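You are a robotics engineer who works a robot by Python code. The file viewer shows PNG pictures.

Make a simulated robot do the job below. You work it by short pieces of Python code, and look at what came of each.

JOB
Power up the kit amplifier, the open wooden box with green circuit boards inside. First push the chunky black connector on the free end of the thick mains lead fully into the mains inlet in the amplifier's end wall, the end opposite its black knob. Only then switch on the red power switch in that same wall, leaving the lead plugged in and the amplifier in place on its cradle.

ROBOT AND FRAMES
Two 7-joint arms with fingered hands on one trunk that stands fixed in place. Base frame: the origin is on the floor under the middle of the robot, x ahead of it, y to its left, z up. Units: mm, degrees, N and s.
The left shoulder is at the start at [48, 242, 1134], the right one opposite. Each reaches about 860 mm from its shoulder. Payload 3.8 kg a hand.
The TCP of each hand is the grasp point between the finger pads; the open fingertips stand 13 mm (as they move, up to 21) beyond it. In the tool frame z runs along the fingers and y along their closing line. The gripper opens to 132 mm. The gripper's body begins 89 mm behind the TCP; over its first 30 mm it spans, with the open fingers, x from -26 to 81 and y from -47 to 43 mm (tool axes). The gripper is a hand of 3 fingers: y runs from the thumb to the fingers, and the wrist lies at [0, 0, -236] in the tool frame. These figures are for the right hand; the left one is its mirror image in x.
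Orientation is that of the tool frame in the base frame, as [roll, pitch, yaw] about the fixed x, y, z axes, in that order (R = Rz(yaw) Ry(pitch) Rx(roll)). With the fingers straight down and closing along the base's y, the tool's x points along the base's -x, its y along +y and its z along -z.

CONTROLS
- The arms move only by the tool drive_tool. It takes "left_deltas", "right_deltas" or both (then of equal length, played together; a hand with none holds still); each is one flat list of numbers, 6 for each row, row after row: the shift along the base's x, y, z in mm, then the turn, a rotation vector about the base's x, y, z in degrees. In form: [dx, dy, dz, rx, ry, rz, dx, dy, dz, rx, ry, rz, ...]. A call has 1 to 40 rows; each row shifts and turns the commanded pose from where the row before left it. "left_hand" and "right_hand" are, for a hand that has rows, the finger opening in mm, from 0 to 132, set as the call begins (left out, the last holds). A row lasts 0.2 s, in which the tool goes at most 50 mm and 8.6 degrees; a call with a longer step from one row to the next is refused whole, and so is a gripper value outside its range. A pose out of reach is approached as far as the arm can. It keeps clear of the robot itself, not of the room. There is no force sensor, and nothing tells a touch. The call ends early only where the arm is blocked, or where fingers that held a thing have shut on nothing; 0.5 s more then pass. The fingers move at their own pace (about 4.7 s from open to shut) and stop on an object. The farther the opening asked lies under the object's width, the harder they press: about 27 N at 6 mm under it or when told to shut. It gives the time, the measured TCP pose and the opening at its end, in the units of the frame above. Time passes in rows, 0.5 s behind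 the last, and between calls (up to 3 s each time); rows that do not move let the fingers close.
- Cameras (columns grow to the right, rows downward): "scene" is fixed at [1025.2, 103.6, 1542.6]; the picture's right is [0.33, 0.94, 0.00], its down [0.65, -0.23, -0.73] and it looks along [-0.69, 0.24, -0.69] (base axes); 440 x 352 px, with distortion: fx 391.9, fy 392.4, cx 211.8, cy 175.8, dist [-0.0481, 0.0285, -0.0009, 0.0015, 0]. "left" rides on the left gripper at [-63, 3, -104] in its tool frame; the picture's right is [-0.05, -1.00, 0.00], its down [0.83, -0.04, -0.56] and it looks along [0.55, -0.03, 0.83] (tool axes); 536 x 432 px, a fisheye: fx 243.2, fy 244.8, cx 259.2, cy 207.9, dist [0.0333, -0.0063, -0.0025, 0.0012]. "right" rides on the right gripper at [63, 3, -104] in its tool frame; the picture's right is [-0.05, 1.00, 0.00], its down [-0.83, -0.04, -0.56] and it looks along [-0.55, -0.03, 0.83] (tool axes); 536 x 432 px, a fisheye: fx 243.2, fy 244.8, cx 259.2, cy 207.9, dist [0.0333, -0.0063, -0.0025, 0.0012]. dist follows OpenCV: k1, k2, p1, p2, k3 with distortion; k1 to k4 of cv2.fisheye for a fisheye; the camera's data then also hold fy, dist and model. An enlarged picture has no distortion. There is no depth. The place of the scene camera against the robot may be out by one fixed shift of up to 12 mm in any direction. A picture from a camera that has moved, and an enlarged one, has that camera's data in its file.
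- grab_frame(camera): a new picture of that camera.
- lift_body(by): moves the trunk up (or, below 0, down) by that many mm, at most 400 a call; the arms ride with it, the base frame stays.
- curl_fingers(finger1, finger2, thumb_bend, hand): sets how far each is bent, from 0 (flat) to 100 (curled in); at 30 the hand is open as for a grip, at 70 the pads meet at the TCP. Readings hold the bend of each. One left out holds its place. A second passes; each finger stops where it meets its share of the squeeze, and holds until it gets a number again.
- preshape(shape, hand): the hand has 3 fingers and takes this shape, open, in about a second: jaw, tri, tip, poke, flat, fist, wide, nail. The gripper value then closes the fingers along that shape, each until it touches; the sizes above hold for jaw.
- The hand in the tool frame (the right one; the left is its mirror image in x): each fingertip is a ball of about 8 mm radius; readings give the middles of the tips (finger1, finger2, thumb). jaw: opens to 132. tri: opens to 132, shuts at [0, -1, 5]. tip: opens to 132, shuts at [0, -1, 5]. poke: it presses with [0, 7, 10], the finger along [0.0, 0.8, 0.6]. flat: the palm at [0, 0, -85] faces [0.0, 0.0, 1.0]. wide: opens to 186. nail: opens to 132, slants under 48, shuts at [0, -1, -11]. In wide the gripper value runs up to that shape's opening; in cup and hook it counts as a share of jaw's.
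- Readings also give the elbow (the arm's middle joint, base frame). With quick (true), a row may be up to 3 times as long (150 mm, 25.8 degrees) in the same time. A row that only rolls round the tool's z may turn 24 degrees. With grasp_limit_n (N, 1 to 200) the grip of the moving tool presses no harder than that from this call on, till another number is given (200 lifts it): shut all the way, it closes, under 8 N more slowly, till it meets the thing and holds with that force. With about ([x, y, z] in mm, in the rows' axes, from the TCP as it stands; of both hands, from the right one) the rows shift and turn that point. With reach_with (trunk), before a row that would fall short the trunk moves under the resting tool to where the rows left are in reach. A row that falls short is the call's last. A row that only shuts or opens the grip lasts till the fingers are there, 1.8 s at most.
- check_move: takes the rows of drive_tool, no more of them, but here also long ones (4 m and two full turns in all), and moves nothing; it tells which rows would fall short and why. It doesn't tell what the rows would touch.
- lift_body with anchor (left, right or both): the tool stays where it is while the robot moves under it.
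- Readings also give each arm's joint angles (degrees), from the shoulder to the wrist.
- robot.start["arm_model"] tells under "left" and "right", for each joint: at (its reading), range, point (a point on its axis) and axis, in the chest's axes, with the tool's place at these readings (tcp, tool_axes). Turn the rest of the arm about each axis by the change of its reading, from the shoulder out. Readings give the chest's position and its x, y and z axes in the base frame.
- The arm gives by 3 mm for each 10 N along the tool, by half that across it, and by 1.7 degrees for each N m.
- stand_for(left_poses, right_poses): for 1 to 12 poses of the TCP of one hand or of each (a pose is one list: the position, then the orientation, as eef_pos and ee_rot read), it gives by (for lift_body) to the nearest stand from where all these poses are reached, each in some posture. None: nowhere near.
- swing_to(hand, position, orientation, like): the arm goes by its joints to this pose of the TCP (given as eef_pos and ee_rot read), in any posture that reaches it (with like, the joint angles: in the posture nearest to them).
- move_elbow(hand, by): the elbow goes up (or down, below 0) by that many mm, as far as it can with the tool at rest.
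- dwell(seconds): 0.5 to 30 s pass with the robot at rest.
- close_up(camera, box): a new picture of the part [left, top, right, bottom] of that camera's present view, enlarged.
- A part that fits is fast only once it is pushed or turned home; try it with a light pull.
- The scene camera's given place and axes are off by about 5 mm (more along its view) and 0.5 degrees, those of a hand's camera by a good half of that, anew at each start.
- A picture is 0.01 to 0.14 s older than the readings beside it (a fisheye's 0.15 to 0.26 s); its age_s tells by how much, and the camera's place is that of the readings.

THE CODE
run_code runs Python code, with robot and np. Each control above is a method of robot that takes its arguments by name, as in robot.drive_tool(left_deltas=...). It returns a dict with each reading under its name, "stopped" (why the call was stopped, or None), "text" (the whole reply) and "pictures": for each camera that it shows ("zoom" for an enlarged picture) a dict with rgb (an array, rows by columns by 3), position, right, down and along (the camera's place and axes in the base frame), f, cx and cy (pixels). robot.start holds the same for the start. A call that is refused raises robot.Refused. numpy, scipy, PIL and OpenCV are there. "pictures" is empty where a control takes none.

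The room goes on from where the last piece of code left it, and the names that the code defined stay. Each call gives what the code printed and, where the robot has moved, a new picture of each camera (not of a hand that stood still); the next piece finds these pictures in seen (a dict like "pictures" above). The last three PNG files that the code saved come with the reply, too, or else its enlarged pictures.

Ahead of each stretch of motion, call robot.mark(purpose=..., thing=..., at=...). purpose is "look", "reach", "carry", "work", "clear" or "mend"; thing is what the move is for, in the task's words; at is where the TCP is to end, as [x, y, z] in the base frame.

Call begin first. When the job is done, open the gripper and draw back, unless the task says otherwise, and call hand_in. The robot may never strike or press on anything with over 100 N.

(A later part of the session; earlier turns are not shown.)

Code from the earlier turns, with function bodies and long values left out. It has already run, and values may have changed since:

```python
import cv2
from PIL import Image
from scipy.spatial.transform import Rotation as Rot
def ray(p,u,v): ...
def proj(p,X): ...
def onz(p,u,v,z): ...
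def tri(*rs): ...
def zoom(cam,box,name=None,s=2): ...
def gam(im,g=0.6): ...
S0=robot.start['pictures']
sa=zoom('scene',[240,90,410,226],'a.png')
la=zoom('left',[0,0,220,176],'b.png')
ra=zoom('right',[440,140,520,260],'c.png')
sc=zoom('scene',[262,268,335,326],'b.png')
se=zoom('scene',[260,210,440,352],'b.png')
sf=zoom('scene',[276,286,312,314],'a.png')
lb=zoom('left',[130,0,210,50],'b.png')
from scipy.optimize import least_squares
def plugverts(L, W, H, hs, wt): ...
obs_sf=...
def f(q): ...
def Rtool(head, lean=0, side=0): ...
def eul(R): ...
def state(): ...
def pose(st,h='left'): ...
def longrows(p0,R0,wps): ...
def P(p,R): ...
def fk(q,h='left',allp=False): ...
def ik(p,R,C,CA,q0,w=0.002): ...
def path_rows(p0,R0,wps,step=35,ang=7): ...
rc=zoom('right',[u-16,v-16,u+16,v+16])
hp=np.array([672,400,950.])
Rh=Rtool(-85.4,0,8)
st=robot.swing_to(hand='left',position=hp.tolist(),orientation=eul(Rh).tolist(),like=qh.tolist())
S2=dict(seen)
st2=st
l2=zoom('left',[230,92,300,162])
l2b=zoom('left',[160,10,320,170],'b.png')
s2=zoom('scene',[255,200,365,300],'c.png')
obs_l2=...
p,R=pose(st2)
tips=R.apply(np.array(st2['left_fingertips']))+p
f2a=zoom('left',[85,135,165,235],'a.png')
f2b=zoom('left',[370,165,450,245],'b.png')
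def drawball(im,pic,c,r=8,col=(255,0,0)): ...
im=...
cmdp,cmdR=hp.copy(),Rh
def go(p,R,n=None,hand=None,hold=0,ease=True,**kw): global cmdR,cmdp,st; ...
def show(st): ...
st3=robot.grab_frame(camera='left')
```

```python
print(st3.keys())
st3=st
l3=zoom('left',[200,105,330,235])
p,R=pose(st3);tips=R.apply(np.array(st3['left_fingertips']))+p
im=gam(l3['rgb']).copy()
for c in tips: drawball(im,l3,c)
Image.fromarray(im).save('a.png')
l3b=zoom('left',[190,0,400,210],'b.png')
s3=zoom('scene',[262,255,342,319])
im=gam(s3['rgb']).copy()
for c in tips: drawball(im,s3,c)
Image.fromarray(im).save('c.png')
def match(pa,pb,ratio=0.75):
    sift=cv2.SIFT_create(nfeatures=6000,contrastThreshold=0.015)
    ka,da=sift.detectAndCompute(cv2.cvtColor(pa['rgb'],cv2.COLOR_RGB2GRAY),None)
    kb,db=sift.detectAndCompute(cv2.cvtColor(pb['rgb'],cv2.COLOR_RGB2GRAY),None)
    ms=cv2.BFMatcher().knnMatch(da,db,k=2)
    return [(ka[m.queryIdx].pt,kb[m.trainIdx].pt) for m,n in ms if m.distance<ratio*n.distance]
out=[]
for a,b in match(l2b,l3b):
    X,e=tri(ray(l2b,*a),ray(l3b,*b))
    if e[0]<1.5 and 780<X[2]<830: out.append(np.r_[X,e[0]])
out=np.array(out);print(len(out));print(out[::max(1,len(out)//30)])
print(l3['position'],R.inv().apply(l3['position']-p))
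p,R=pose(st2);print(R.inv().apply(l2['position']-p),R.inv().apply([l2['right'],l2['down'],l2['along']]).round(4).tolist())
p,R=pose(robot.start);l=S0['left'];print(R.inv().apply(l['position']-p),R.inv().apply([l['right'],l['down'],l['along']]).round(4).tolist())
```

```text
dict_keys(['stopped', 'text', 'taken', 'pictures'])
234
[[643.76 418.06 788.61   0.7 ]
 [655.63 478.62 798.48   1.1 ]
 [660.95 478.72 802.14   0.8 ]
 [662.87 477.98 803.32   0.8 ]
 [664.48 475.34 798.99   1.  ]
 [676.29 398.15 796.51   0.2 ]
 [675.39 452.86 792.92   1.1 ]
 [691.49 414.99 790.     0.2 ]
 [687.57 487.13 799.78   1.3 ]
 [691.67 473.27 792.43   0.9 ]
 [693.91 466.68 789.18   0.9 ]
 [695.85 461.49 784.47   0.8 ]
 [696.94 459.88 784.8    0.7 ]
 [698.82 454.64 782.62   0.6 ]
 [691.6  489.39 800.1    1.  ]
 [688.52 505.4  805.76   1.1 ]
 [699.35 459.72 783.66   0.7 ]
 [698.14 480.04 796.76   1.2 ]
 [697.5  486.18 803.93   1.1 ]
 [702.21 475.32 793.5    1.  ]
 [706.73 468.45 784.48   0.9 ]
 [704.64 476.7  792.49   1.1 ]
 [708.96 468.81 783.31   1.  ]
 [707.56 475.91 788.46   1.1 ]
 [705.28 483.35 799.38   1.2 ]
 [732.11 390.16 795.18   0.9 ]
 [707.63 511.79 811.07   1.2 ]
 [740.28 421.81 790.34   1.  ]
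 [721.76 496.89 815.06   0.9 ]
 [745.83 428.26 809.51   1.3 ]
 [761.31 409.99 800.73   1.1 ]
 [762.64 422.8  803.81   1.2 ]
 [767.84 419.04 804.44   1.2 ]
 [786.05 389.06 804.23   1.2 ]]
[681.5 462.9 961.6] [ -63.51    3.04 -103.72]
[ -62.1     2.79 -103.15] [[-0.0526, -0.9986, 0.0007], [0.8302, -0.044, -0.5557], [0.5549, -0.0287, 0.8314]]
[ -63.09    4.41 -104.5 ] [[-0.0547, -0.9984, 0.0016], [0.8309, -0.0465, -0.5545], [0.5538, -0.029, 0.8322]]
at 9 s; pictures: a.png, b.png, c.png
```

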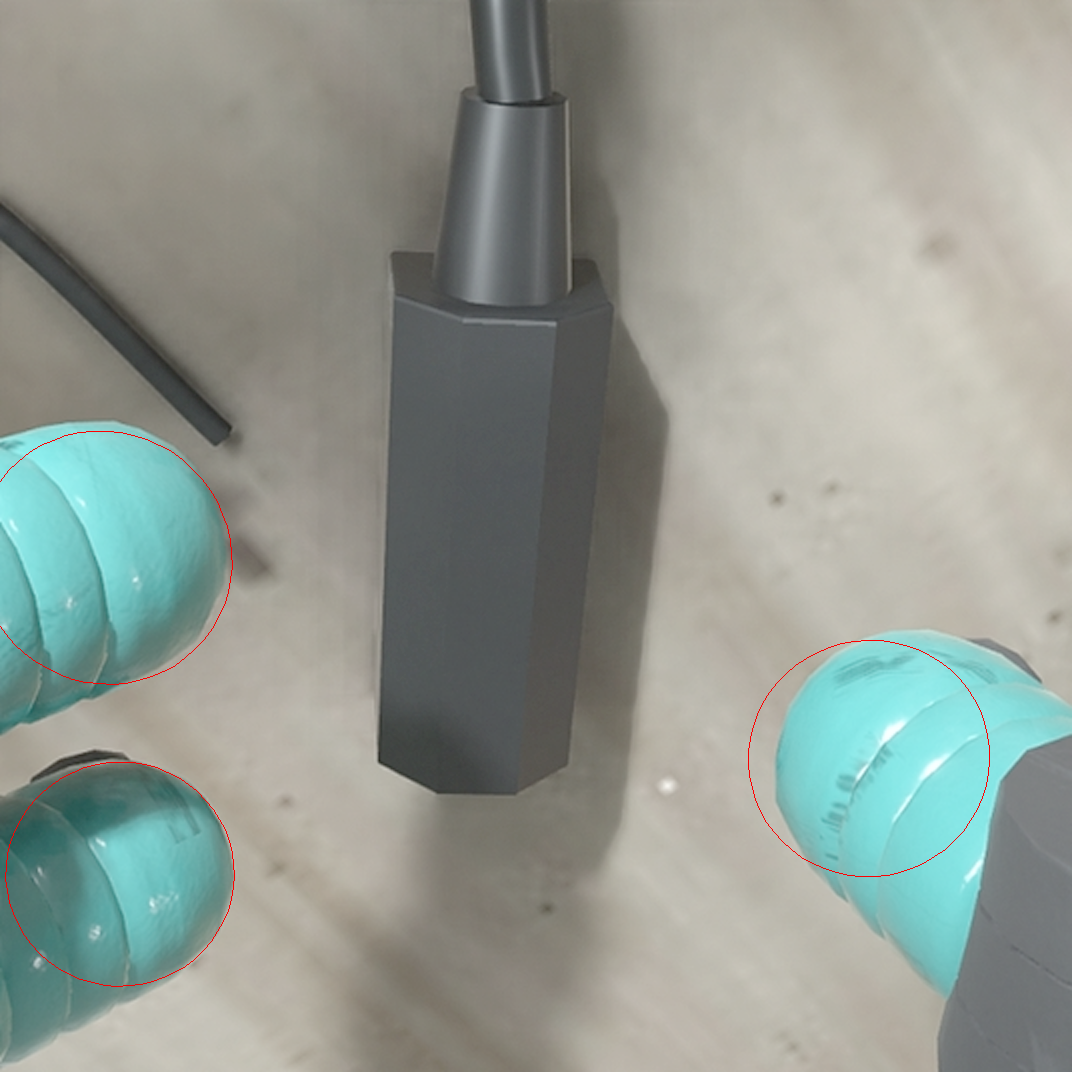

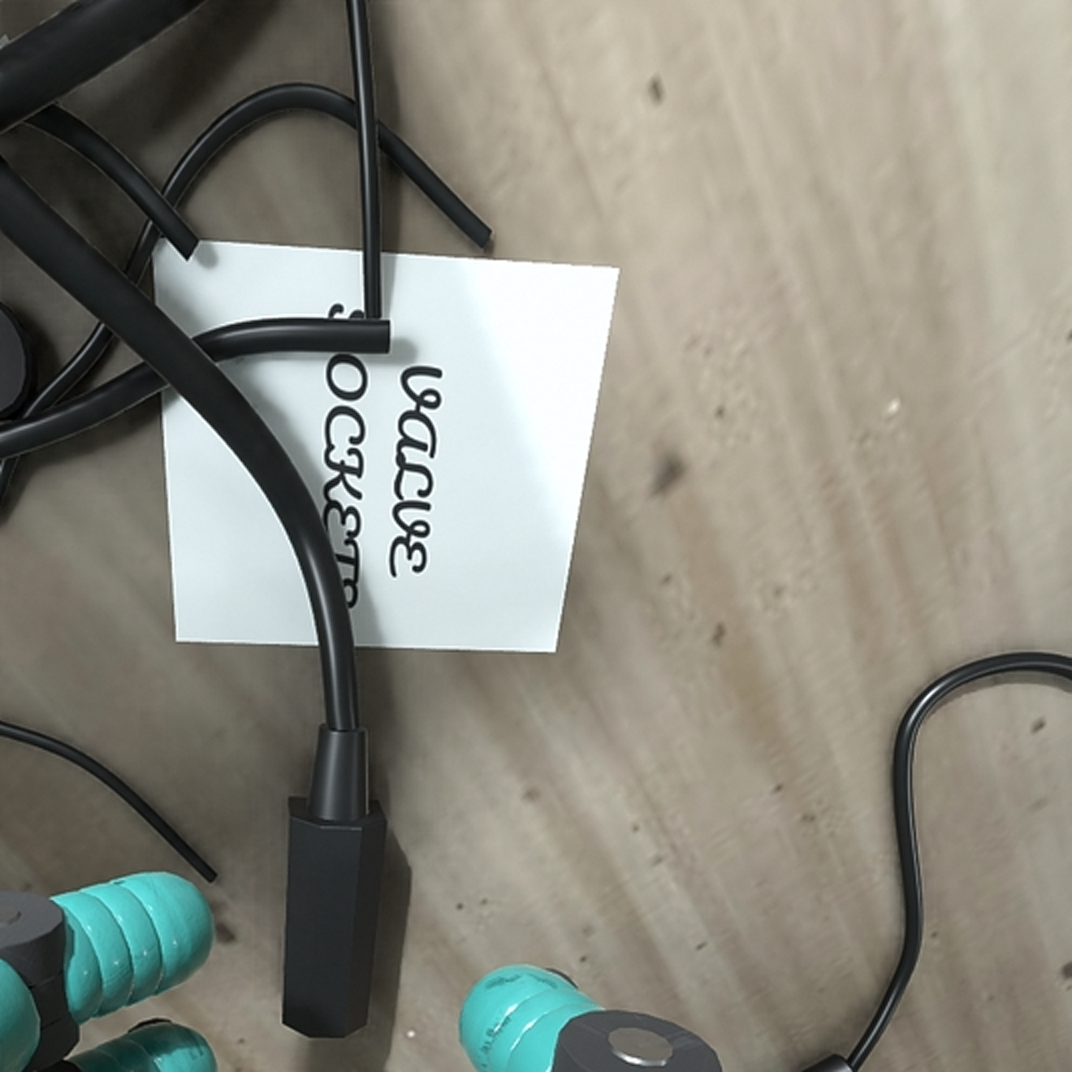

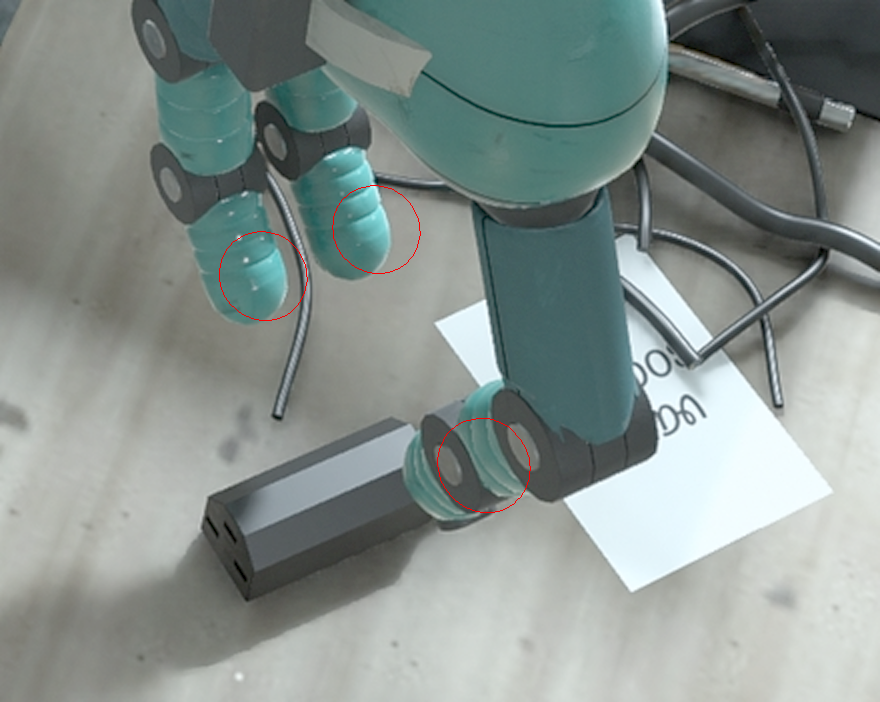

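```python
def camR(p):
    M=np.array([p['right'],p['down'],p['along']],float).T
    return Rot.from_matrix(M)
def cray(p,u,v):
    o,d=ray(p,u,v); M=np.array([p['right'],p['down'],p['along']],float).T
    c=np.linalg.solve(M,d); return c/np.linalg.norm(c)
MT=np.array([-63,3.2,-103.9]); 
MR=Rot.concatenate([pose(s)[1].inv()*camR(l) for s,l in ((robot.start,S0['left']),(st2,l2),(st3,l3))]).mean()
VIEWS={}
def addview(name,cam,pic,s=None):
    pos=np.array(pic['position'],float);R=camR(pic)
    if s is not None:
        p,Rt=pose(s); pos=(pos+p+Rt.apply(MT))/2; R=Rot.concatenate([R,Rt*MR]).mean()
    VIEWS[name]=(cam,pos,R)
addview('S','scene',S0['scene']);addview('L0','left',S0['left'],robot.start);addview('L2','left',l2,st2);addview('L3','left',l3,st3)
addview('R0','right',ra);addview('R1','right',rc)
OBS=[] # (point, view, ray, sigma)
def ob(pt,view,pic,uv,px=1.5): OBS.append((pt,view,cray(pic,*uv),px/pic['f']))
# bench points (prefix b_), free points (f_), plug on bench (p_i), known points (k_)
for n,a,b,c in [('b_p1',(560,614),(176,641),(476,201)),('b_p2',(890,621),(555,652),(693,496)),('b_p3',(929,299),(619,268),None),('b_d4',(949,167),(656,90),None),('b_d5',(1001,604),(718,634),None),('b_d6',(1046,753),(778,788),None),('b_d7',(1004,424),(719,412),None)]:
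    ob(n,'L2',l2b,a);ob(n,'L3',l3b,b)
    if c: ob(n,'S',sc,c)
ob('b_p3','S',s3,(832,491))
for n,a,b,c in [('b_w',(743,967),(667,785),(260,590)),('b_d2',(869,579),(777,498),(431,554)),('b_d8',(274,997),(285,801),None)]:
    ob(n,'L2',l2,a,2);ob(n,'L3',l3,b,2)
    if c: ob(n,'S',sc,c)
ob('b_d9','L3',l3,(547,908),2);ob('b_d9','S',sc,(151,569))
ob('f_wt','L2',l2,(214,508),3);ob('f_wt','L3',l3,(224,437),3);ob('f_wt','S',sf,(272,186),3)
ob('f_wt2','L2',l2b,(211,695),2);ob('f_wt2','L0',la,(989,150),2);ob('f_wt2','S',se,(97,265),2)
k=0
for a,b in match(l2b,l3b,0.6):
    if 735<a[0]<800 and 370<a[1]<560 and k<8:
        ob('b_t%d'%k,'L2',l2b,a);ob('b_t%d'%k,'L3',l3b,b);k+=1
for i,uv in enumerate(obs_sf): ob('p_%d'%i,'S',sf,uv,2)
for i,uv in obs_l2.items(): ob('p_%d'%i,'L2',l2,uv,2)
for i,uv in {1:(568,765),2:(516,795),3:(437,793),4:(378,762),6:(594,260),7:(613,305),8:(556,322),9:(463,318),10:(394,295),11:(391,251)}.items(): ob('p_%d'%i,'L3',l3,uv,2)
for n,a,b,c in [('f_cap1',(297,352),(686,556),(961,294)),('f_cap2',(552,438),(338,160),(970,600)),('f_cap3',(525,295),(430,608),None),('f_pen',(662,66),(411,1047),None),('f_probe',(679,107),(402,1001),None)]:
    ob(n,'S',sa,a,2);ob(n,'L0',la,b,2)
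    if c: ob(n,'R0',ra,c,2)
ob('f_cT','S',sa,(89,397),2);ob('f_cT','L0',lb,(751,297),6);ob('f_cT','R0',ra,(497,371),2)
ob('f_cB','S',sa,(78,513),2);ob('f_cB','L0',lb,(915,486),6);ob('f_cB','R0',ra,(220,273),2)
KNOWN={}
p,R=pose(st3);tips=R.apply(np.array(st3['left_fingertips']))+p
KNOWN['k_1']=tips[0];KNOWN['k_2']=tips[1]
ob('k_1','S',s3,(349,236),6);ob('k_2','S',s3,(245,280),6)
def BA(models,x0m,verbose=True):
    vs=list(VIEWS);cams=['scene','left','right']
    free=sorted({o[0] for o in OBS if o[0][0] in 'bf'})
    X0=[]
    for n in free:
        rs=[(VIEWS[o[1]][1],VIEWS[o[1]][2].apply(o[2])) for o in OBS if o[0]==n]
        if n[0]=='b': o_,d_=rs[0]; X0.append(o_+d_*(799-o_[2])/d_[2])
        else: X0.append(tri(*rs)[0])
    nm=len(x0m);x0=np.r_[x0m,799,np.zeros(18+6*len(vs)),np.ravel(X0)]
    vi=np.array([vs.index(o[1]) for o in OBS]);rays=np.array([o[2] for o in OBS]);sg=np.array([o[3] for o in OBS])
    csig=np.array([[7,7,8,.5,.5,.5],[2,2,2.5,.3,.3,.3],[2,2,2.5,.3,.3,.3]])
    def unpack(x):
        c=x[nm+1:nm+19].reshape(3,6);v=x[nm+19:nm+19+6*len(vs)].reshape(-1,6);X=x[nm+19+6*len(vs):].reshape(-1,3)
        Ps=[];Rs=[]
        for i,n in enumerate(vs):
            cam,pos,R=VIEWS[n];d=c[cams.index(cam)]+v[i]
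            Ps.append(pos+R.apply(d[:3]));Rs.append((R*Rot.from_rotvec(d[3:],degrees=True)).as_matrix())
        return c,v,X,np.array(Ps),np.array(Rs)
    isb=np.array([n[0]=='b' for n in free])
    def f(x):
        c,v,X,Ps,Rs=unpack(x)
        D=dict(zip(free,X));D.update(KNOWN);M,pri=models(x[:nm],x[nm],dict(zip(vs,zip(Ps,Rs))));D.update(M)
        Q=np.array([D[o[0]] for o in OBS])-Ps[vi]
        Q=np.einsum('nij,ni->nj',Rs[vi],Q);Q/=np.linalg.norm(Q,axis=1)[:,None]
        return np.r_[((Q-rays)/sg[:,None]).ravel(),(c/csig).ravel(),(v/[.45,.45,.45,.1,.1,.1]).ravel(),(X[isb,2]-x[nm])/0.2,pri]
    r=least_squares(f,x0,loss='soft_l1',f_scale=2,x_scale='jac',max_nfev=40)
    c,v,X,Ps,Rs=unpack(r.x);cov=np.linalg.pinv(r.jac.T@r.jac);sd_=np.sqrt(np.diag(cov))
    e=np.linalg.norm(r.fun[:3*len(OBS)].reshape(-1,3),axis=1)
    if verbose:
        print('model',r.x[:nm],'\n  sd',sd_[:nm]);print('bench',r.x[nm],sd_[nm]);print('cams',c);print('views',dict(zip(vs,v.round(2).tolist())))
        print('rms',np.sqrt((e**2).mean()),[(OBS[i][:2],round(e[i],1)) for i in np.argsort(-e)[:6]])
    return r.x[:nm],r.x[nm],c,dict(zip(vs,zip(Ps,Rs))),dict(zip(free,X))
def m_plug(q,zb,V):
    X=Rot.from_euler('xyz',q[3:6],degrees=True).apply(plugverts(*q[6:11]))+q[:3]
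    return {'p_%d'%i:X[i] for i in range(12)},[(q[2]-zb)/0.5]
qm,zb,CC,VV,XX=BA(m_plug,[701,373,799,0,0,-85,42,17,17,12,7])
```

```text
model [701.73 374.83 800.72   0.38  -0.27 -85.4   41.6   16.9   17.02  11.9
   7.08] 
  sd [1.04 0.95 1.8  0.34 0.24 0.21 0.22 0.12 0.26 0.24 0.11]
bench 800.5658838421052 1.809459186495617
cams [[  2.08  -2.26 -15.78   0.23  -0.04   0.07]
 [ -1.17  -0.44   8.22   0.1    0.22  -0.  ]
 [ -0.37   0.36  -0.05  -0.05  -0.05   0.08]]
views {'S': [0.01, -0.01, -0.04, 0.01, -0.0, 0.0], 'L0': [-0.07, -0.01, -0.04, 0.02, -0.01, -0.01], 'L2': [0.25, -0.08, 0.05, 0.04, 0.14, 0.03], 'L3': [-0.24, 0.07, 0.13, -0.06, -0.09, -0.02], 'R0': [-0.02, 0.02, -0.0, -0.01, -0.01, 0.01], 'R1': [0.0, 0.0, -0.0, 0.0, -0.0, 0.0]}
rms 2.391091404566506 [(('b_d6', 'L2'), np.float64(19.0)), (('b_d5', 'L2'), np.float64(10.4)), (('b_d6', 'L3'), np.float64(5.8)), (('b_d5', 'L3'), np.float64(4.2)), (('b_d7', 'L2'), np.float64(3.3)), (('b_d7', 'L3'), np.float64(2.7))]
at 9 s; pictures: none, as the robot has not moved
```

```python
def ortho(pic,z,x0=620,x1=800,y0=340,y1=520,res=0.25):
    xs=np.arange(x0,x1,res);ys=np.arange(y1,y0,-res)
    G=np.stack(list(np.meshgrid(xs,ys))+[np.full((len(ys),len(xs)),z)],-1).reshape(-1,3)
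    uv=proj(pic,G).reshape(len(ys),len(xs),2).astype(np.float32)
    return cv2.remap(pic['rgb'],uv[...,0],uv[...,1],cv2.INTER_LINEAR)
A=ortho(l2b,799);B=ortho(l3b,799);Cc=ortho(se,799);D=ortho(S2['left'],799)
Image.fromarray(np.vstack([np.hstack([A,B]),np.hstack([Cc,D])])).save('a.png')
g=lambda i:cv2.cvtColor(i,cv2.COLOR_RGB2GRAY)
Image.fromarray(np.dstack([g(A),g(B),g(B)])).save('b.png')
for p in (l2,l2b,l3,l3b): print(p['f'],p['cx'],p['cy'],p.get('fy'))
```

```text
3316.4 449.9 1700.5 None
1143.0 667.1 1250.7 None
1852.0 486.1 853.9 None
823.6 330.5 1064.5 None
at 9 s; pictures: a.png, b.png
```

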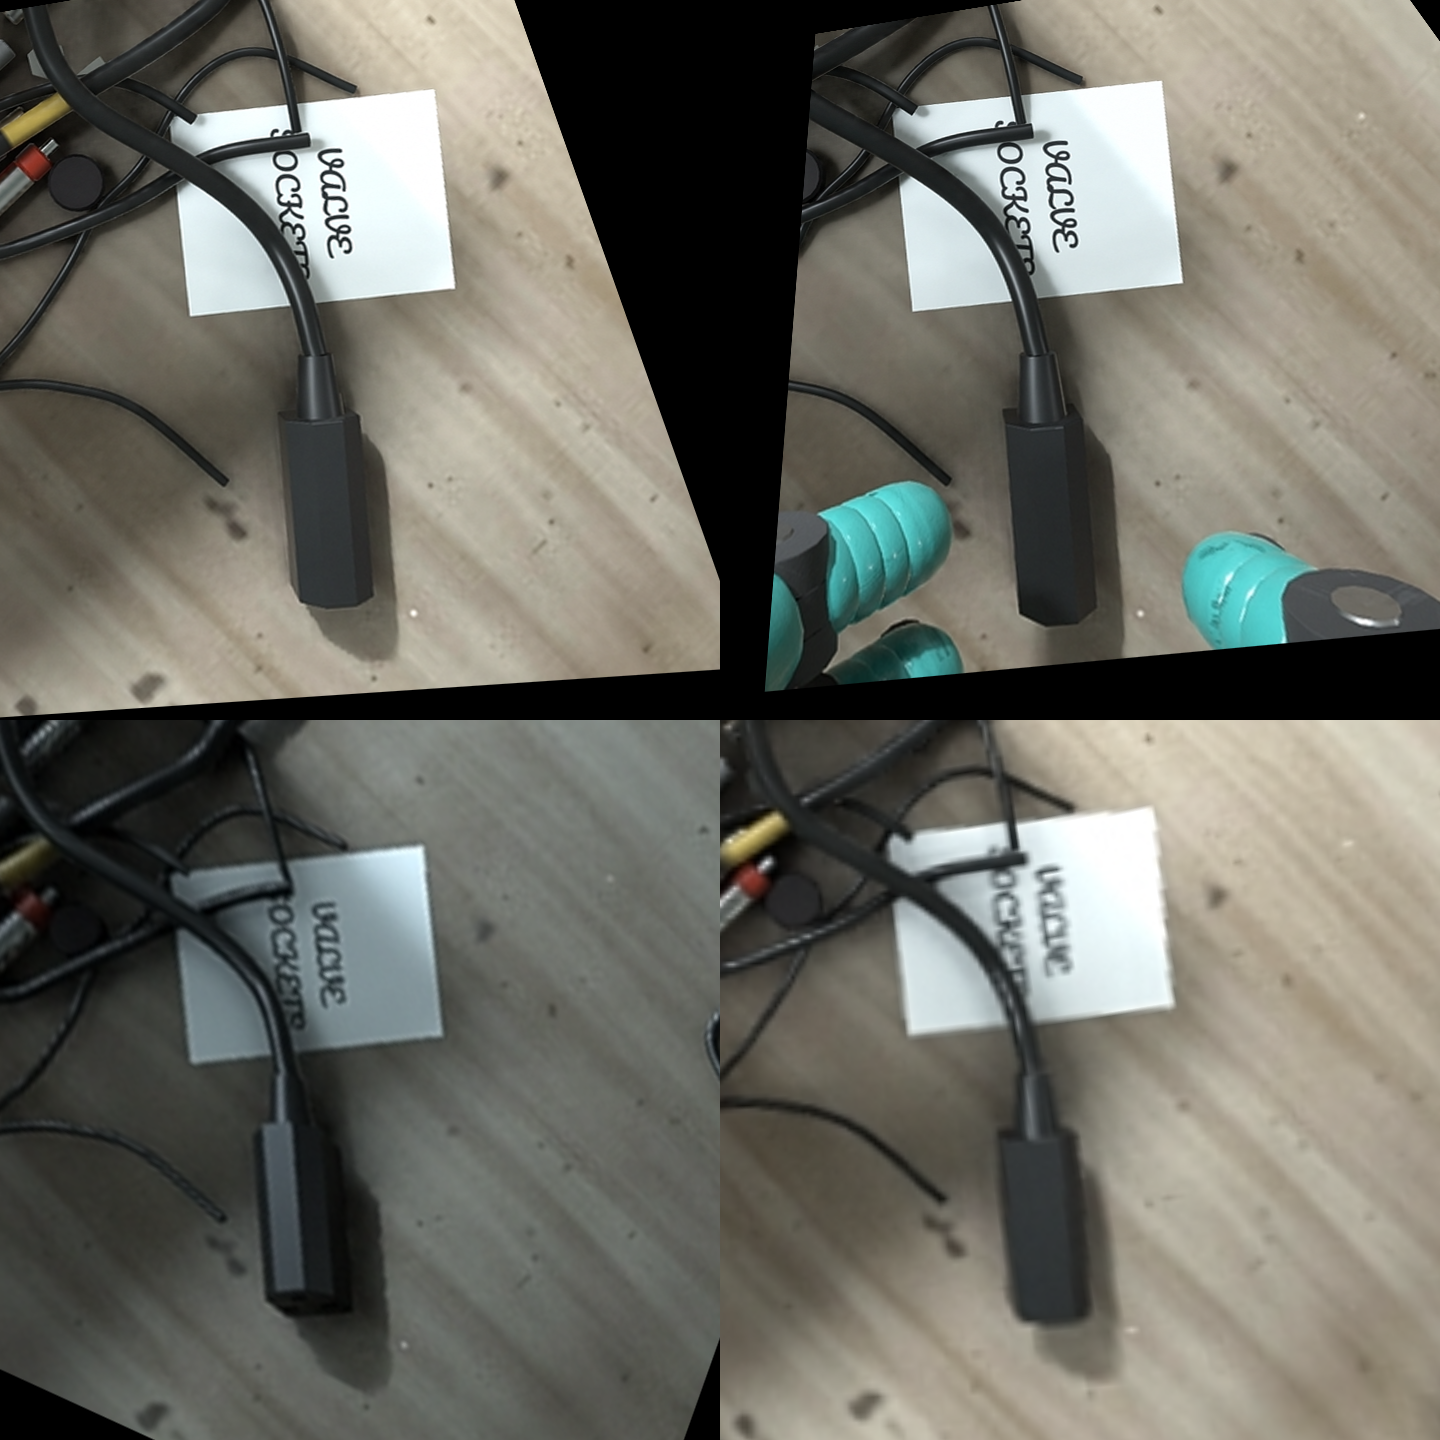

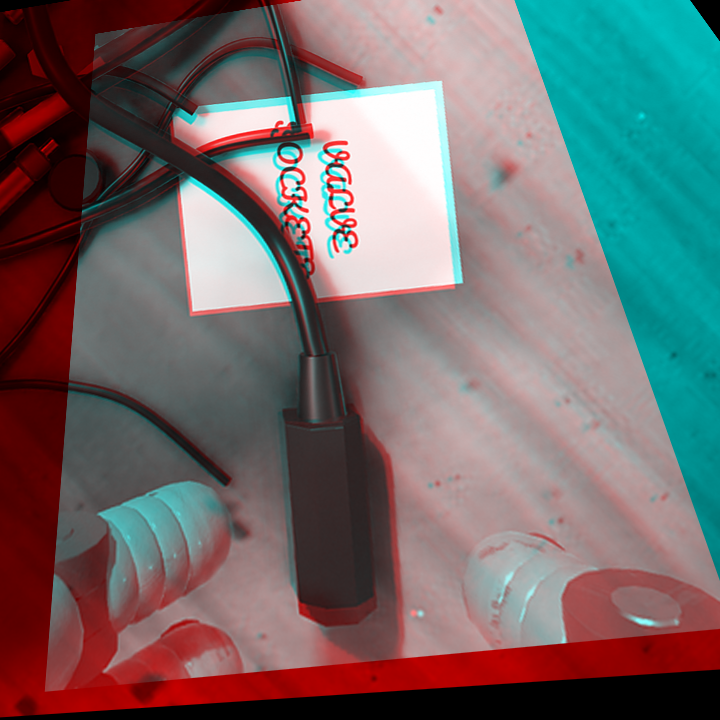

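```python
SIL=[]
def sil(pic,c,pts):
    for uv in pts: SIL.append((np.array(c,float),cray(pic,*uv)))
sil(f2a,[-12,74,4.8],[(530,243),(590,275),(630,320),(655,375),(657,425),(648,465)])
sil(f2a,[12,74,4.8],[(660,651),(710,682),(745,715),(761,750),(763,790),(755,822)])
sil(f2b,[0,-75.4,3.8],[(290,358),(230,385),(188,420),(160,465),(153,510),(158,560)])
sil(l3,[-12,25,5.6],[(160,440),(200,470),(222,505),(231,545),(229,595),(200,645),(160,675)])
sil(l3,[12,25,5.6],[(180,783),(215,815),(232,865),(228,910),(200,955),(160,980)])
sil(l3,[0,-26.1,4.5],[(870,637),(825,660),(795,695),(777,745),(777,795),(795,840)])
SC=np.array([s[0] for s in SIL]);SR=np.array([s[1] for s in SIL])
def silres(d,r):
    o=MT+MR.apply(d[:3]);D=(MR*Rot.from_rotvec(d[3:6],degrees=True)).apply(SR)
    return np.linalg.norm(np.cross(SC-o,D),axis=1)-r
r=least_squares(lambda x:np.r_[silres(x,x[6])/0.3,x[:6]/[3,3,6,.3,.3,.3],(x[6]-8.3)/0.5],np.r_[np.zeros(6),8])
print(r.x,np.abs(r.fun[:len(SIL)]).max()*.3,np.sqrt(np.diag(np.linalg.inv(r.jac.T@r.jac))))
OBS=[o for o in OBS if o[0] not in ('b_d5','b_d6','b_d7')]
import inspect
def BA(models,x0m,verbose=True):
    vs=list(VIEWS);cams=['scene','left','right']
    free=sorted({o[0] for o in OBS if o[0][0] in 'bf'})
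    X0=[]
    for n in free:
        rs=[(VIEWS[o[1]][1],VIEWS[o[1]][2].apply(o[2])) for o in OBS if o[0]==n]
        if n[0]=='b': o_,d_=rs[0]; X0.append(o_+d_*(802-o_[2])/d_[2])
        else: X0.append(tri(*rs)[0])
    nm=len(x0m);x0=np.r_[x0m,802,np.zeros(18+6*len(vs)),np.ravel(X0)]
    vi=np.array([vs.index(o[1]) for o in OBS]);rays=np.array([o[2] for o in OBS]);sg=np.array([o[3] for o in OBS])
    csig=np.array([[7,7,12,.5,.5,.5],[2.5,2.5,5,.3,.3,.3],[2.5,2.5,5,.3,.3,.3]])
    def unpack(x):
        c=x[nm+1:nm+19].reshape(3,6);v=x[nm+19:nm+19+6*len(vs)].reshape(-1,6);X=x[nm+19+6*len(vs):].reshape(-1,3)
        Ps=[];Rs=[]
        for i,n in enumerate(vs):
            cam,pos,R=VIEWS[n];d=c[cams.index(cam)]+v[i]
            Ps.append(pos+R.apply(d[:3]));Rs.append((R*Rot.from_rotvec(d[3:],degrees=True)).as_matrix())
        return c,v,X,np.array(Ps),np.array(Rs)
    isb=np.array([n[0]=='b' for n in free])
    def f(x):
        c,v,X,Ps,Rs=unpack(x)
        D=dict(zip(free,X));D.update(KNOWN);M,pri=models(x[:nm],x[nm],dict(zip(vs,zip(Ps,Rs))));D.update(M)
        Q=np.array([D[o[0]] for o in OBS])-Ps[vi]
        Q=np.einsum('nij,ni->nj',Rs[vi],Q);Q/=np.linalg.norm(Q,axis=1)[:,None]
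        sr=silres(c[1],0);sr=sr-sr.mean()
        return np.r_[((Q-rays)/sg[:,None]).ravel(),(c/csig).ravel(),(v/[.45,.45,.45,.1,.1,.1]).ravel(),(X[isb,2]-x[nm])/0.2,sr/0.5,pri]
    r=least_squares(f,x0,loss='soft_l1',f_scale=2,x_scale='jac',max_nfev=40)
    c,v,X,Ps,Rs=unpack(r.x);cov=np.linalg.pinv(r.jac.T@r.jac);sd_=np.sqrt(np.diag(cov))
    e=np.linalg.norm(r.fun[:3*len(OBS)].reshape(-1,3),axis=1)
    if verbose:
        print('model',r.x[:nm],'\n  sd',sd_[:nm]);print('bench',r.x[nm],sd_[nm]);print('cams',c);print('views',dict(zip(vs,v.round(2).tolist())))
        print('rms',np.sqrt((e**2).mean()),[(OBS[i][:2],round(float(e[i]),1)) for i in np.argsort(-e)[:6]])
    return r.x[:nm],r.x[nm],c,dict(zip(vs,zip(Ps,Rs))),dict(zip(free,X))
qm,zb,CC,VV,XX=BA(m_plug,qm)
print({k:v for k,v in XX.items() if k[0]=='f'})
```

```text
[-1.9  -1.21  8.42 -0.08  0.66  0.2   8.25] 0.691743763325813 [0.41 0.57 0.29 0.27 0.17 0.09 0.09]
model [702.35 374.8  799.69   0.6   -0.3  -85.34  41.71  16.96  17.12  11.98
   7.1 ] 
  sd [0.49 0.55 1.   0.33 0.23 0.17 0.2  0.11 0.26 0.24 0.11]
bench 799.5821638999314 1.0056669756458168
cams [[  2.76  -5.36 -17.77   0.    -0.13   0.02]
 [ -1.38  -0.83   8.58   0.12   0.46   0.07]
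 [ -0.87   0.44   0.3   -0.05  -0.06   0.04]]
views {'S': [0.01, -0.02, -0.02, 0.0, -0.01, 0.0], 'L0': [-0.17, 0.03, -0.09, 0.02, -0.05, -0.06], 'L2': [0.23, -0.16, 0.19, 0.01, 0.05, -0.02], 'L3': [-0.39, 0.21, -0.03, -0.03, -0.03, 0.01], 'R0': [-0.03, 0.01, 0.0, -0.01, -0.01, 0.0], 'R1': [-0.0, -0.0, 0.0, -0.0, -0.0, 0.0]}
rms 0.5326164254309791 [(('p_6', 'S'), 1.6), (('p_5', 'S'), 1.6), (('p_3', 'S'), 1.4), (('p_0', 'S'), 1.3), (('p_9', 'L2'), 1.1), (('p_10', 'S'), 1.1)]
{'f_cB': array([435.03, 425.44, 876.87]), 'f_cT': array([434.21, 425.09, 949.84]), 'f_cap1': array([426.35, 537.14, 938.01]), 'f_cap2': array([517.33, 617.32, 937.68]), 'f_cap3': array([406.15, 680.62, 918.21]), 'f_pen': array([ 108.67, 1014.17,  801.32]), 'f_probe': array([153.4 , 995.65, 800.  ]), 'f_wt': array([677.95, 398.7 , 800.72]), 'f_wt2': array([605.52, 417.6 , 799.28])}
at 9 s; pictures: none, as the robot has not moved
```

```python
def mount(): return MT+MR.apply(CC[1,:3]), MR*Rot.from_rotvec(CC[1,3:],degrees=True)
def toolfromcam(P_,R_):
    mt,mr=mount(); Rt=Rot.from_matrix(R_)*mr.inv(); return P_-Rt.apply(mt),Rt
pt,Rt=toolfromcam(*VV['L3']);print(pt,eul(Rt),'err',pt-cmdp)
tg=np.array([700.2,401.2,814.8])+Rtool(-85.3).apply([0,0.5,0])-(pt-cmdp)*0.8
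Rg=Rtool(-85.4,0,2)
print(tg)
c=robot.check_move(left_deltas=longrows(cmdp,cmdR,[(tg,Rg)]))['text'];print(c)
if 'every row' in c:
    robot.mark(purpose='reach',thing='black connector of the mains lead',at=tg.tolist())
    go(tg,Rg,n=6,hand=27)
    l4=zoom('left',[190,120,340,270]);Image.fromarray(gam(l4['rgb'])).save('a.png')
    s4=zoom('scene',[262,265,332,321]);Image.fromarray(gam(s4['rgb'])).save('b.png')
```

```text
[696.63 400.69 858.26] [-176.18    0.08  -85.  ] err [0.63 1.19 0.26]
[699.2  400.21 814.59]
every row is in reach
left fingertips at the last pose, as now bent (base frame): [[673.0, 411.0, 807.0], [675.0, 387.0, 807.0], [725.0, 403.0, 811.0]]
stopped None t 10.7
  left_eef_pos [698.5, 400.4, 814.3]
  left_ee_rot [-178.0, -0.1, -85.3]
  left_opening 27.9
  left_bend [62.0, 62.0, 62.0]
  left_fingertips [[-11.9, 20.8, 5.0], [12.4, 21.1, 4.8], [-0.5, -23.0, 3.9]]
  left_joint angles [108.1, 51.5, -55.4, 26.0, -104.3, 92.6, 2.2]
  cmd [699.2  400.21 814.59] [-178.     0.   -85.4]
at 11 s; pictures: scene, left, a.png, b.png
```

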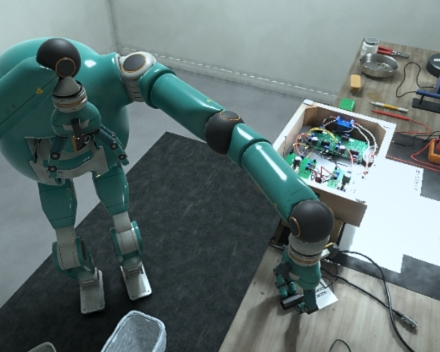

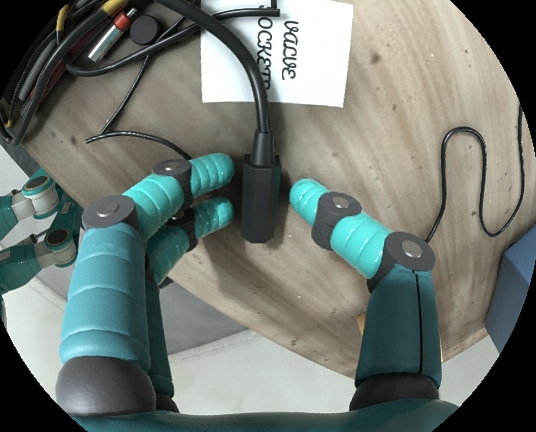

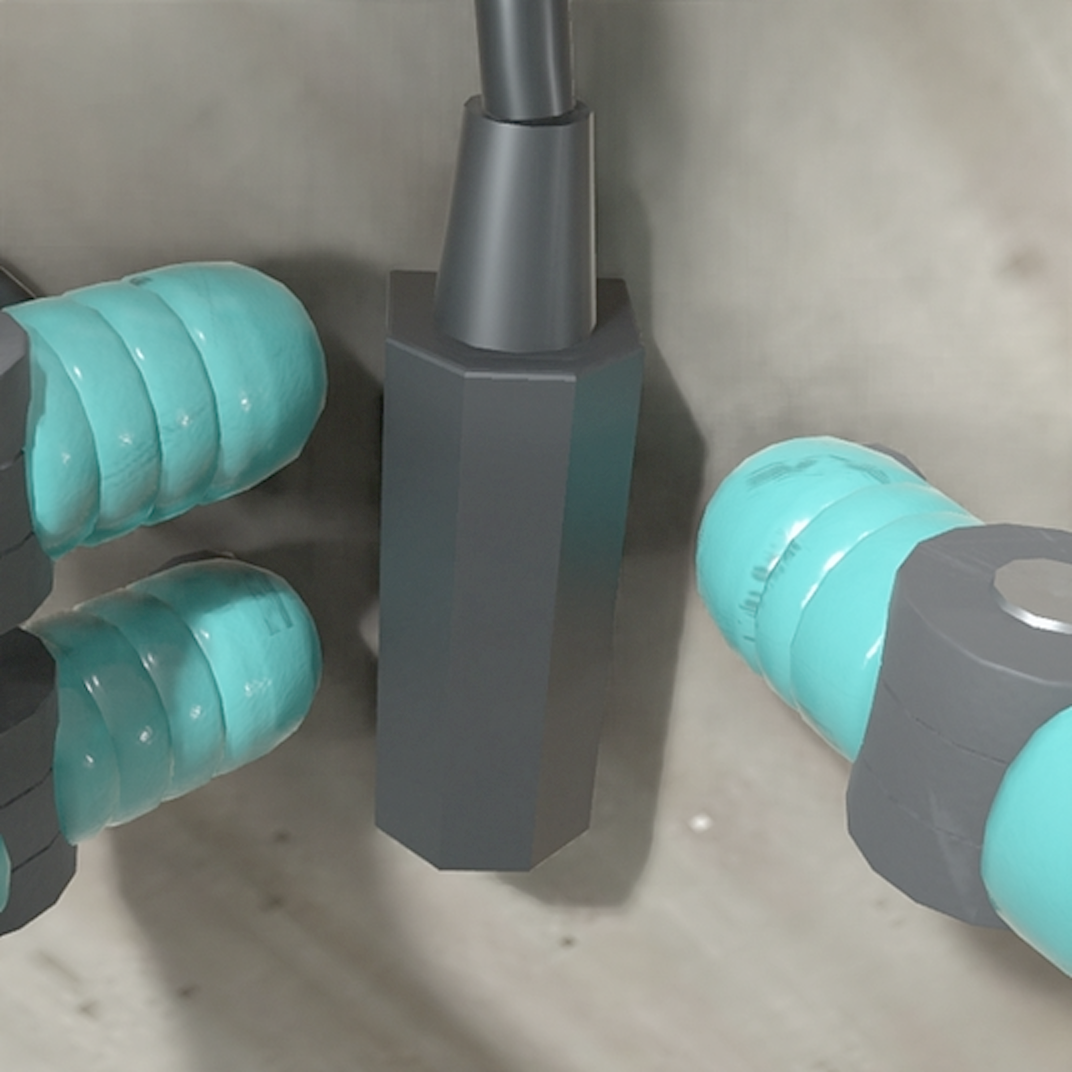

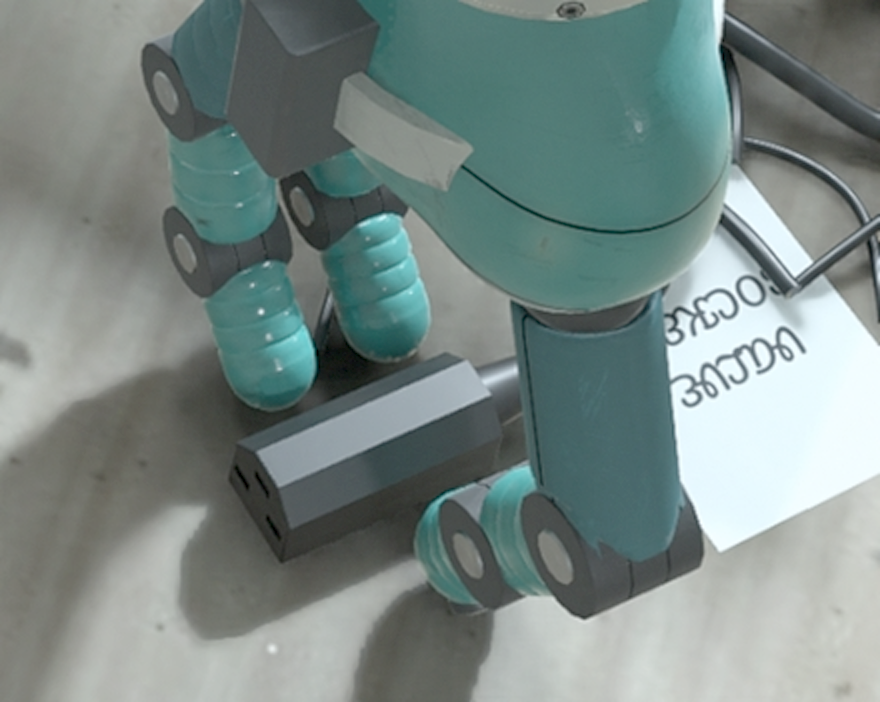

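```python
st4=st
PD=qm[6:11].copy()
def toolpic(pic):
    mt,mr=mount();M=mr.as_matrix();q=dict(pic);q['position']=mt;q['right'],q['down'],q['along']=M[:,0],M[:,1],M[:,2];return q
FLIP=Rot.from_euler('x',180,degrees=True)
def plug_in_tool(pic,obs,x0=(26,0,14,0,0,0)):
    tp=toolpic(pic);V=plugverts(*PD)[list(obs)];U=np.array(list(obs.values()),float)
    f=lambda x:(proj(tp,(FLIP*Rot.from_euler('xyz',x[3:],degrees=True)).apply(V)+x[:3])-U).ravel()
    r=least_squares(f,x0);print('plug in tool',r.x,'maxerr',np.abs(r.fun).max(),'sd',np.sqrt(np.diag(np.linalg.inv(r.jac.T@r.jac))));return r.x
obs_l4={1:(589,830),2:(531,870),3:(440,869),4:(375,826),6:(624,280),7:(644,350),8:(575,377),9:(465,373),10:(385,340),11:(389,270)}
x=plug_in_tool(l4,obs_l4)
if x[0]<28.3:
    go(cmdp,cmdR,n=1,hand=0)
    l5=zoom('left',[190,120,340,270]);Image.fromarray(gam(l5['rgb'])).save('a.png')
    s5=zoom('scene',[262,265,332,321]);Image.fromarray(gam(s5['rgb'])).save('b.png')
```

```text
plug in tool [25.77  0.12 15.1  -1.87  0.09  0.03] maxerr 2.3669878991299242 sd [0.12 0.06 0.13 0.19 0.16 0.07]
stopped None t 12.1
  left_eef_pos [699.9, 400.0, 814.2]
  left_ee_rot [-177.9, -0.2, -85.3]
  left_opening 15.1
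  left_bend [66.0, 66.0, 67.0]
  left_fingertips [[-12.2, 15.0, 3.8], [11.6, 15.5, 3.6], [0.0, -12.6, 3.1]]
  left_joint angles [108.0, 51.5, -55.4, 26.1, -104.3, 92.5, 2.3]
  cmd [699.2  400.21 814.59] [-178.     0.   -85.4]
at 12 s; pictures: scene, left, a.png, b.png
```

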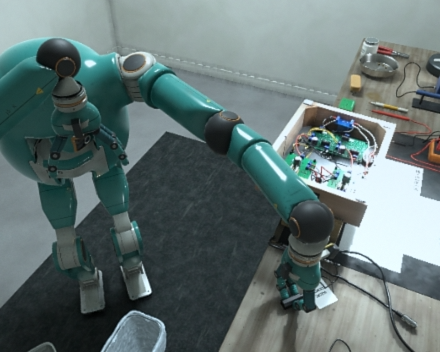

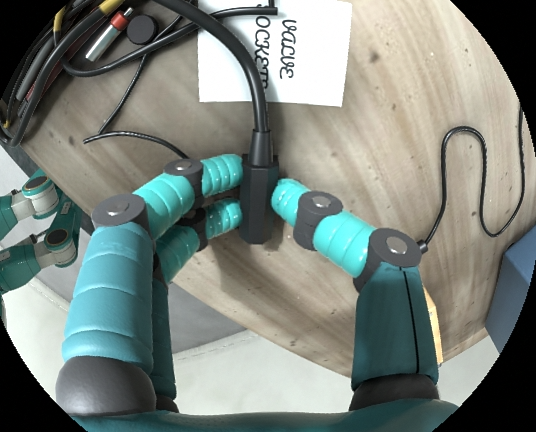

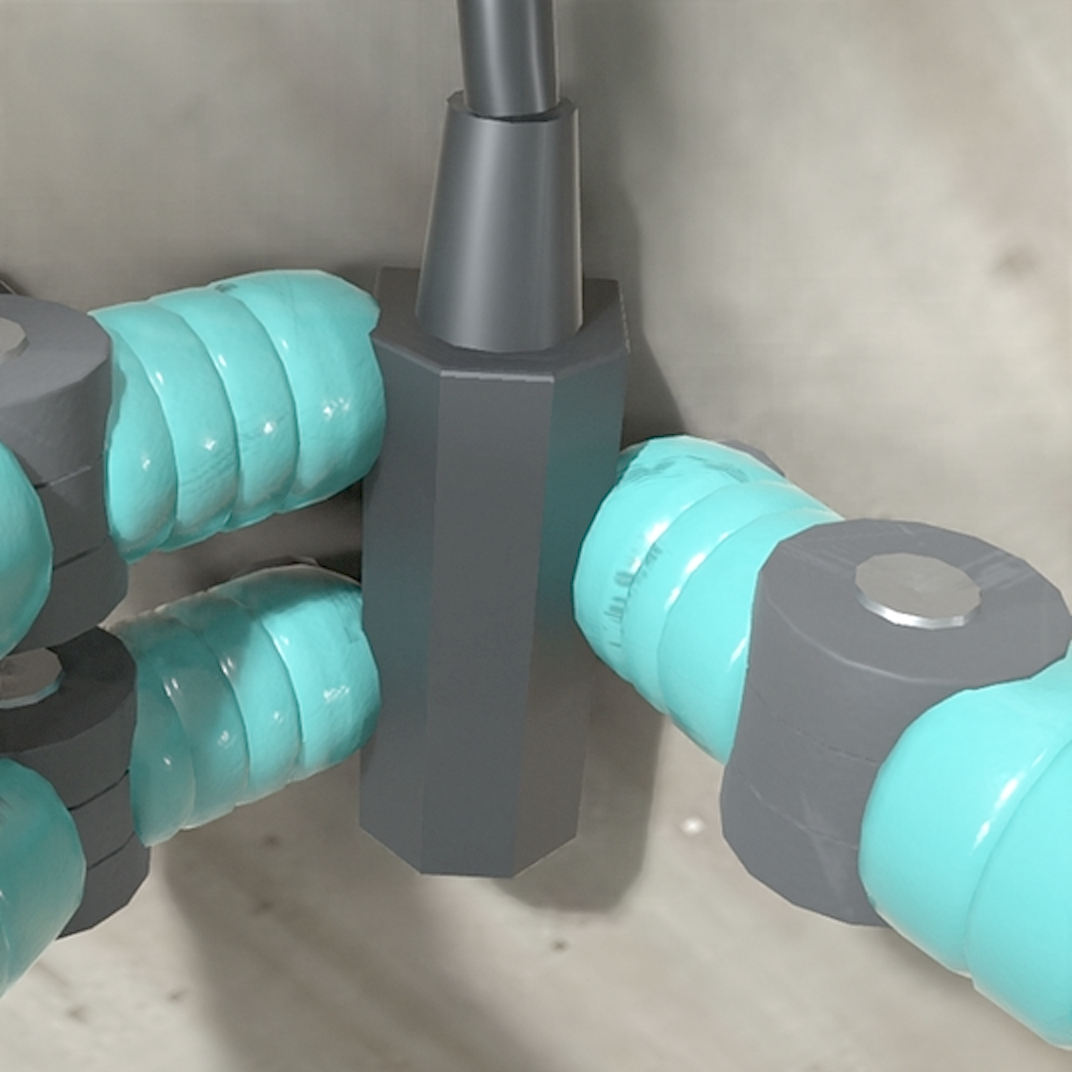

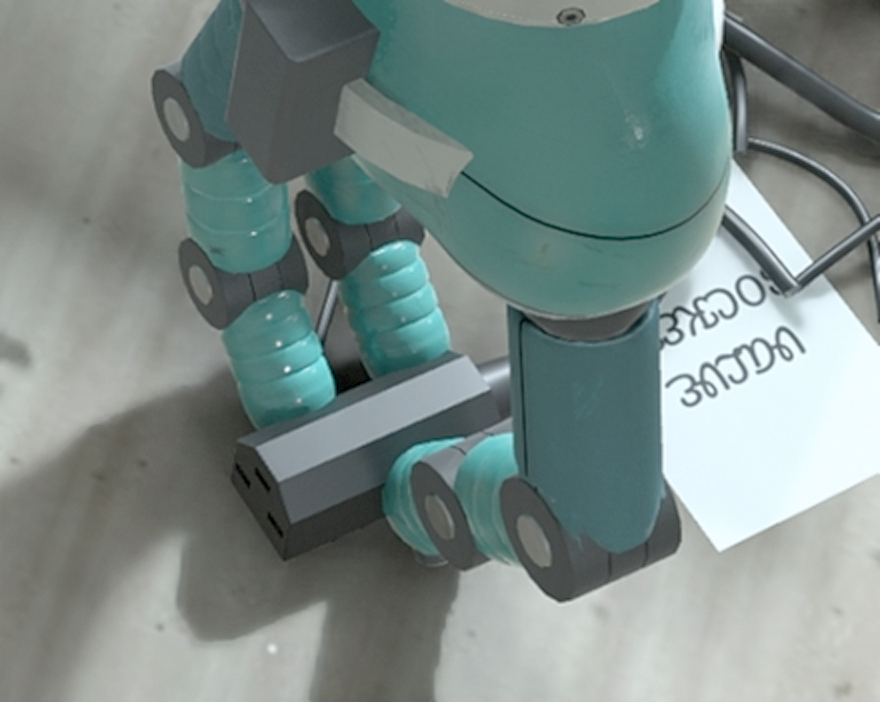

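```python
obs_l5={1:(577,836),2:(513,877),3:(421,873),4:(359,827),6:(619,281),7:(628,352),8:(553,378),9:(441,371),10:(372,334),11:(381,267)}
x5=plug_in_tool(l5,obs_l5)
from scipy.interpolate import PchipInterpolator
def run_poses(ps,hand=None,check=True,**kw):
    global cmdp,cmdR,st
    rows=longrows(cmdp,cmdR,ps)
    if check:
        c=robot.check_move(left_deltas=rows)['text']
        if 'every row' not in c: print(c); return None
    if hand is not None: kw['left_hand']=hand
    st=robot.drive_tool(left_deltas=rows,**kw)
    cmdp,cmdR=np.array(ps[-1][0],float),ps[-1][1];show(st);return st
K=np.array([[*cmdp,274.6,2],[698,400.5,824,274.6,2],[688,404,865,262,2],[660,415,905,220,2]])
sp=PchipInterpolator([0,2,6,13],K)
ps=[(k[:3],Rtool(k[3],0,k[4])) for k in sp(np.arange(1,14))]
robot.mark(purpose='carry',thing='black connector of the mains lead',at=[575,470,927])
run_poses(ps)
l6=zoom('left',[190,120,340,270]);Image.fromarray(gam(l6['rgb'])).save('a.png')
```

```text
plug in tool [25.38  0.65 14.03  1.16 -0.1  -0.01] maxerr 3.127526893990648 sd [0.12 0.06 0.13 0.19 0.16 0.07]
stopped None t 15.1
  left_eef_pos [660.2, 416.4, 904.6]
  left_ee_rot [-178.0, 0.2, -140.0]
  left_opening 15.0
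  left_bend [66.0, 66.0, 67.0]
  left_fingertips [[-11.9, 14.4, 4.6], [11.6, 15.5, 3.6], [0.0, -12.6, 3.1]]
  left_joint angles [110.7, 64.2, -54.9, 44.0, -98.7, 103.2, -45.3]
  cmd [660. 415. 905.] [-178.    0. -140.]
at 15 s; pictures: scene, left, a.png
```

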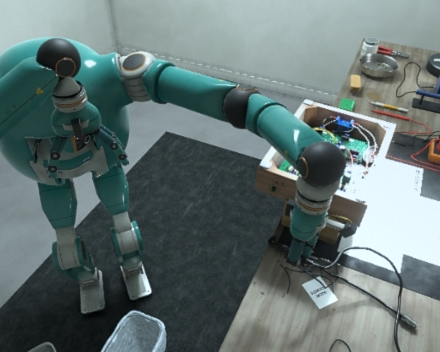

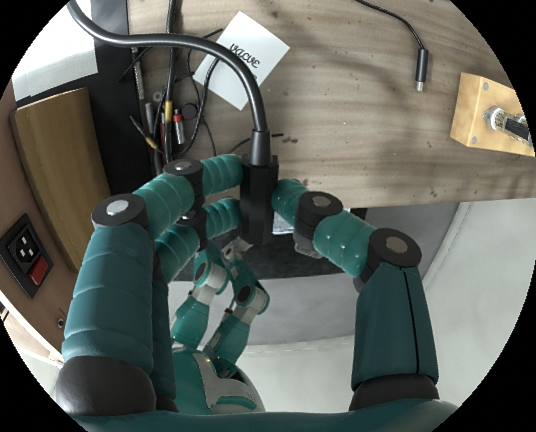

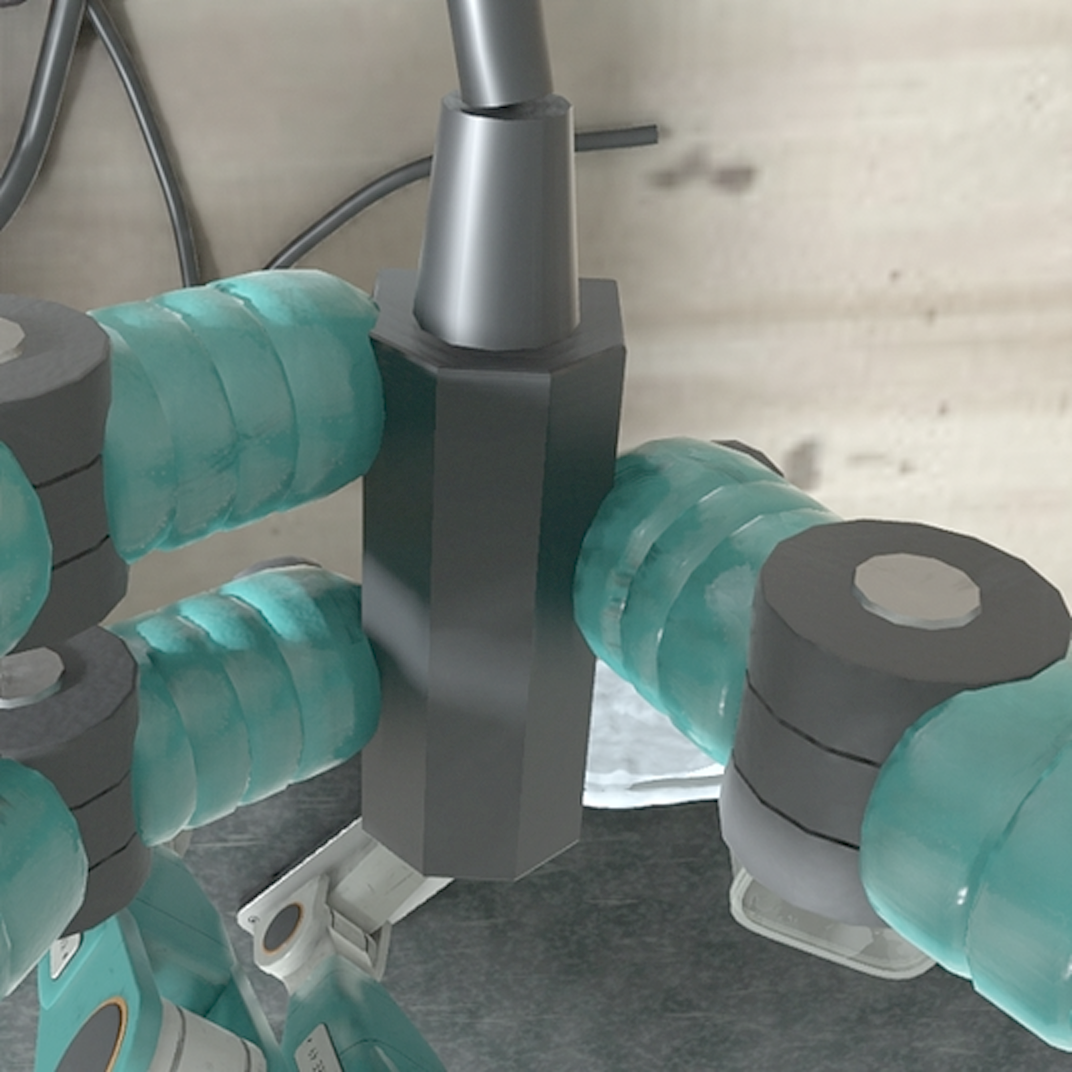

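```python
st6=st
l6b=zoom('left',[2,215,58,295]);Image.fromarray(gam(l6b['rgb'],.5)).save('a.png')
l6c=zoom('left',[180,0,330,150],'b.png')
addview('L6','left',l6b,st6)
print(l6b['f'])
```

```text
1451.4
at 15 s; pictures: a.png, b.png
```

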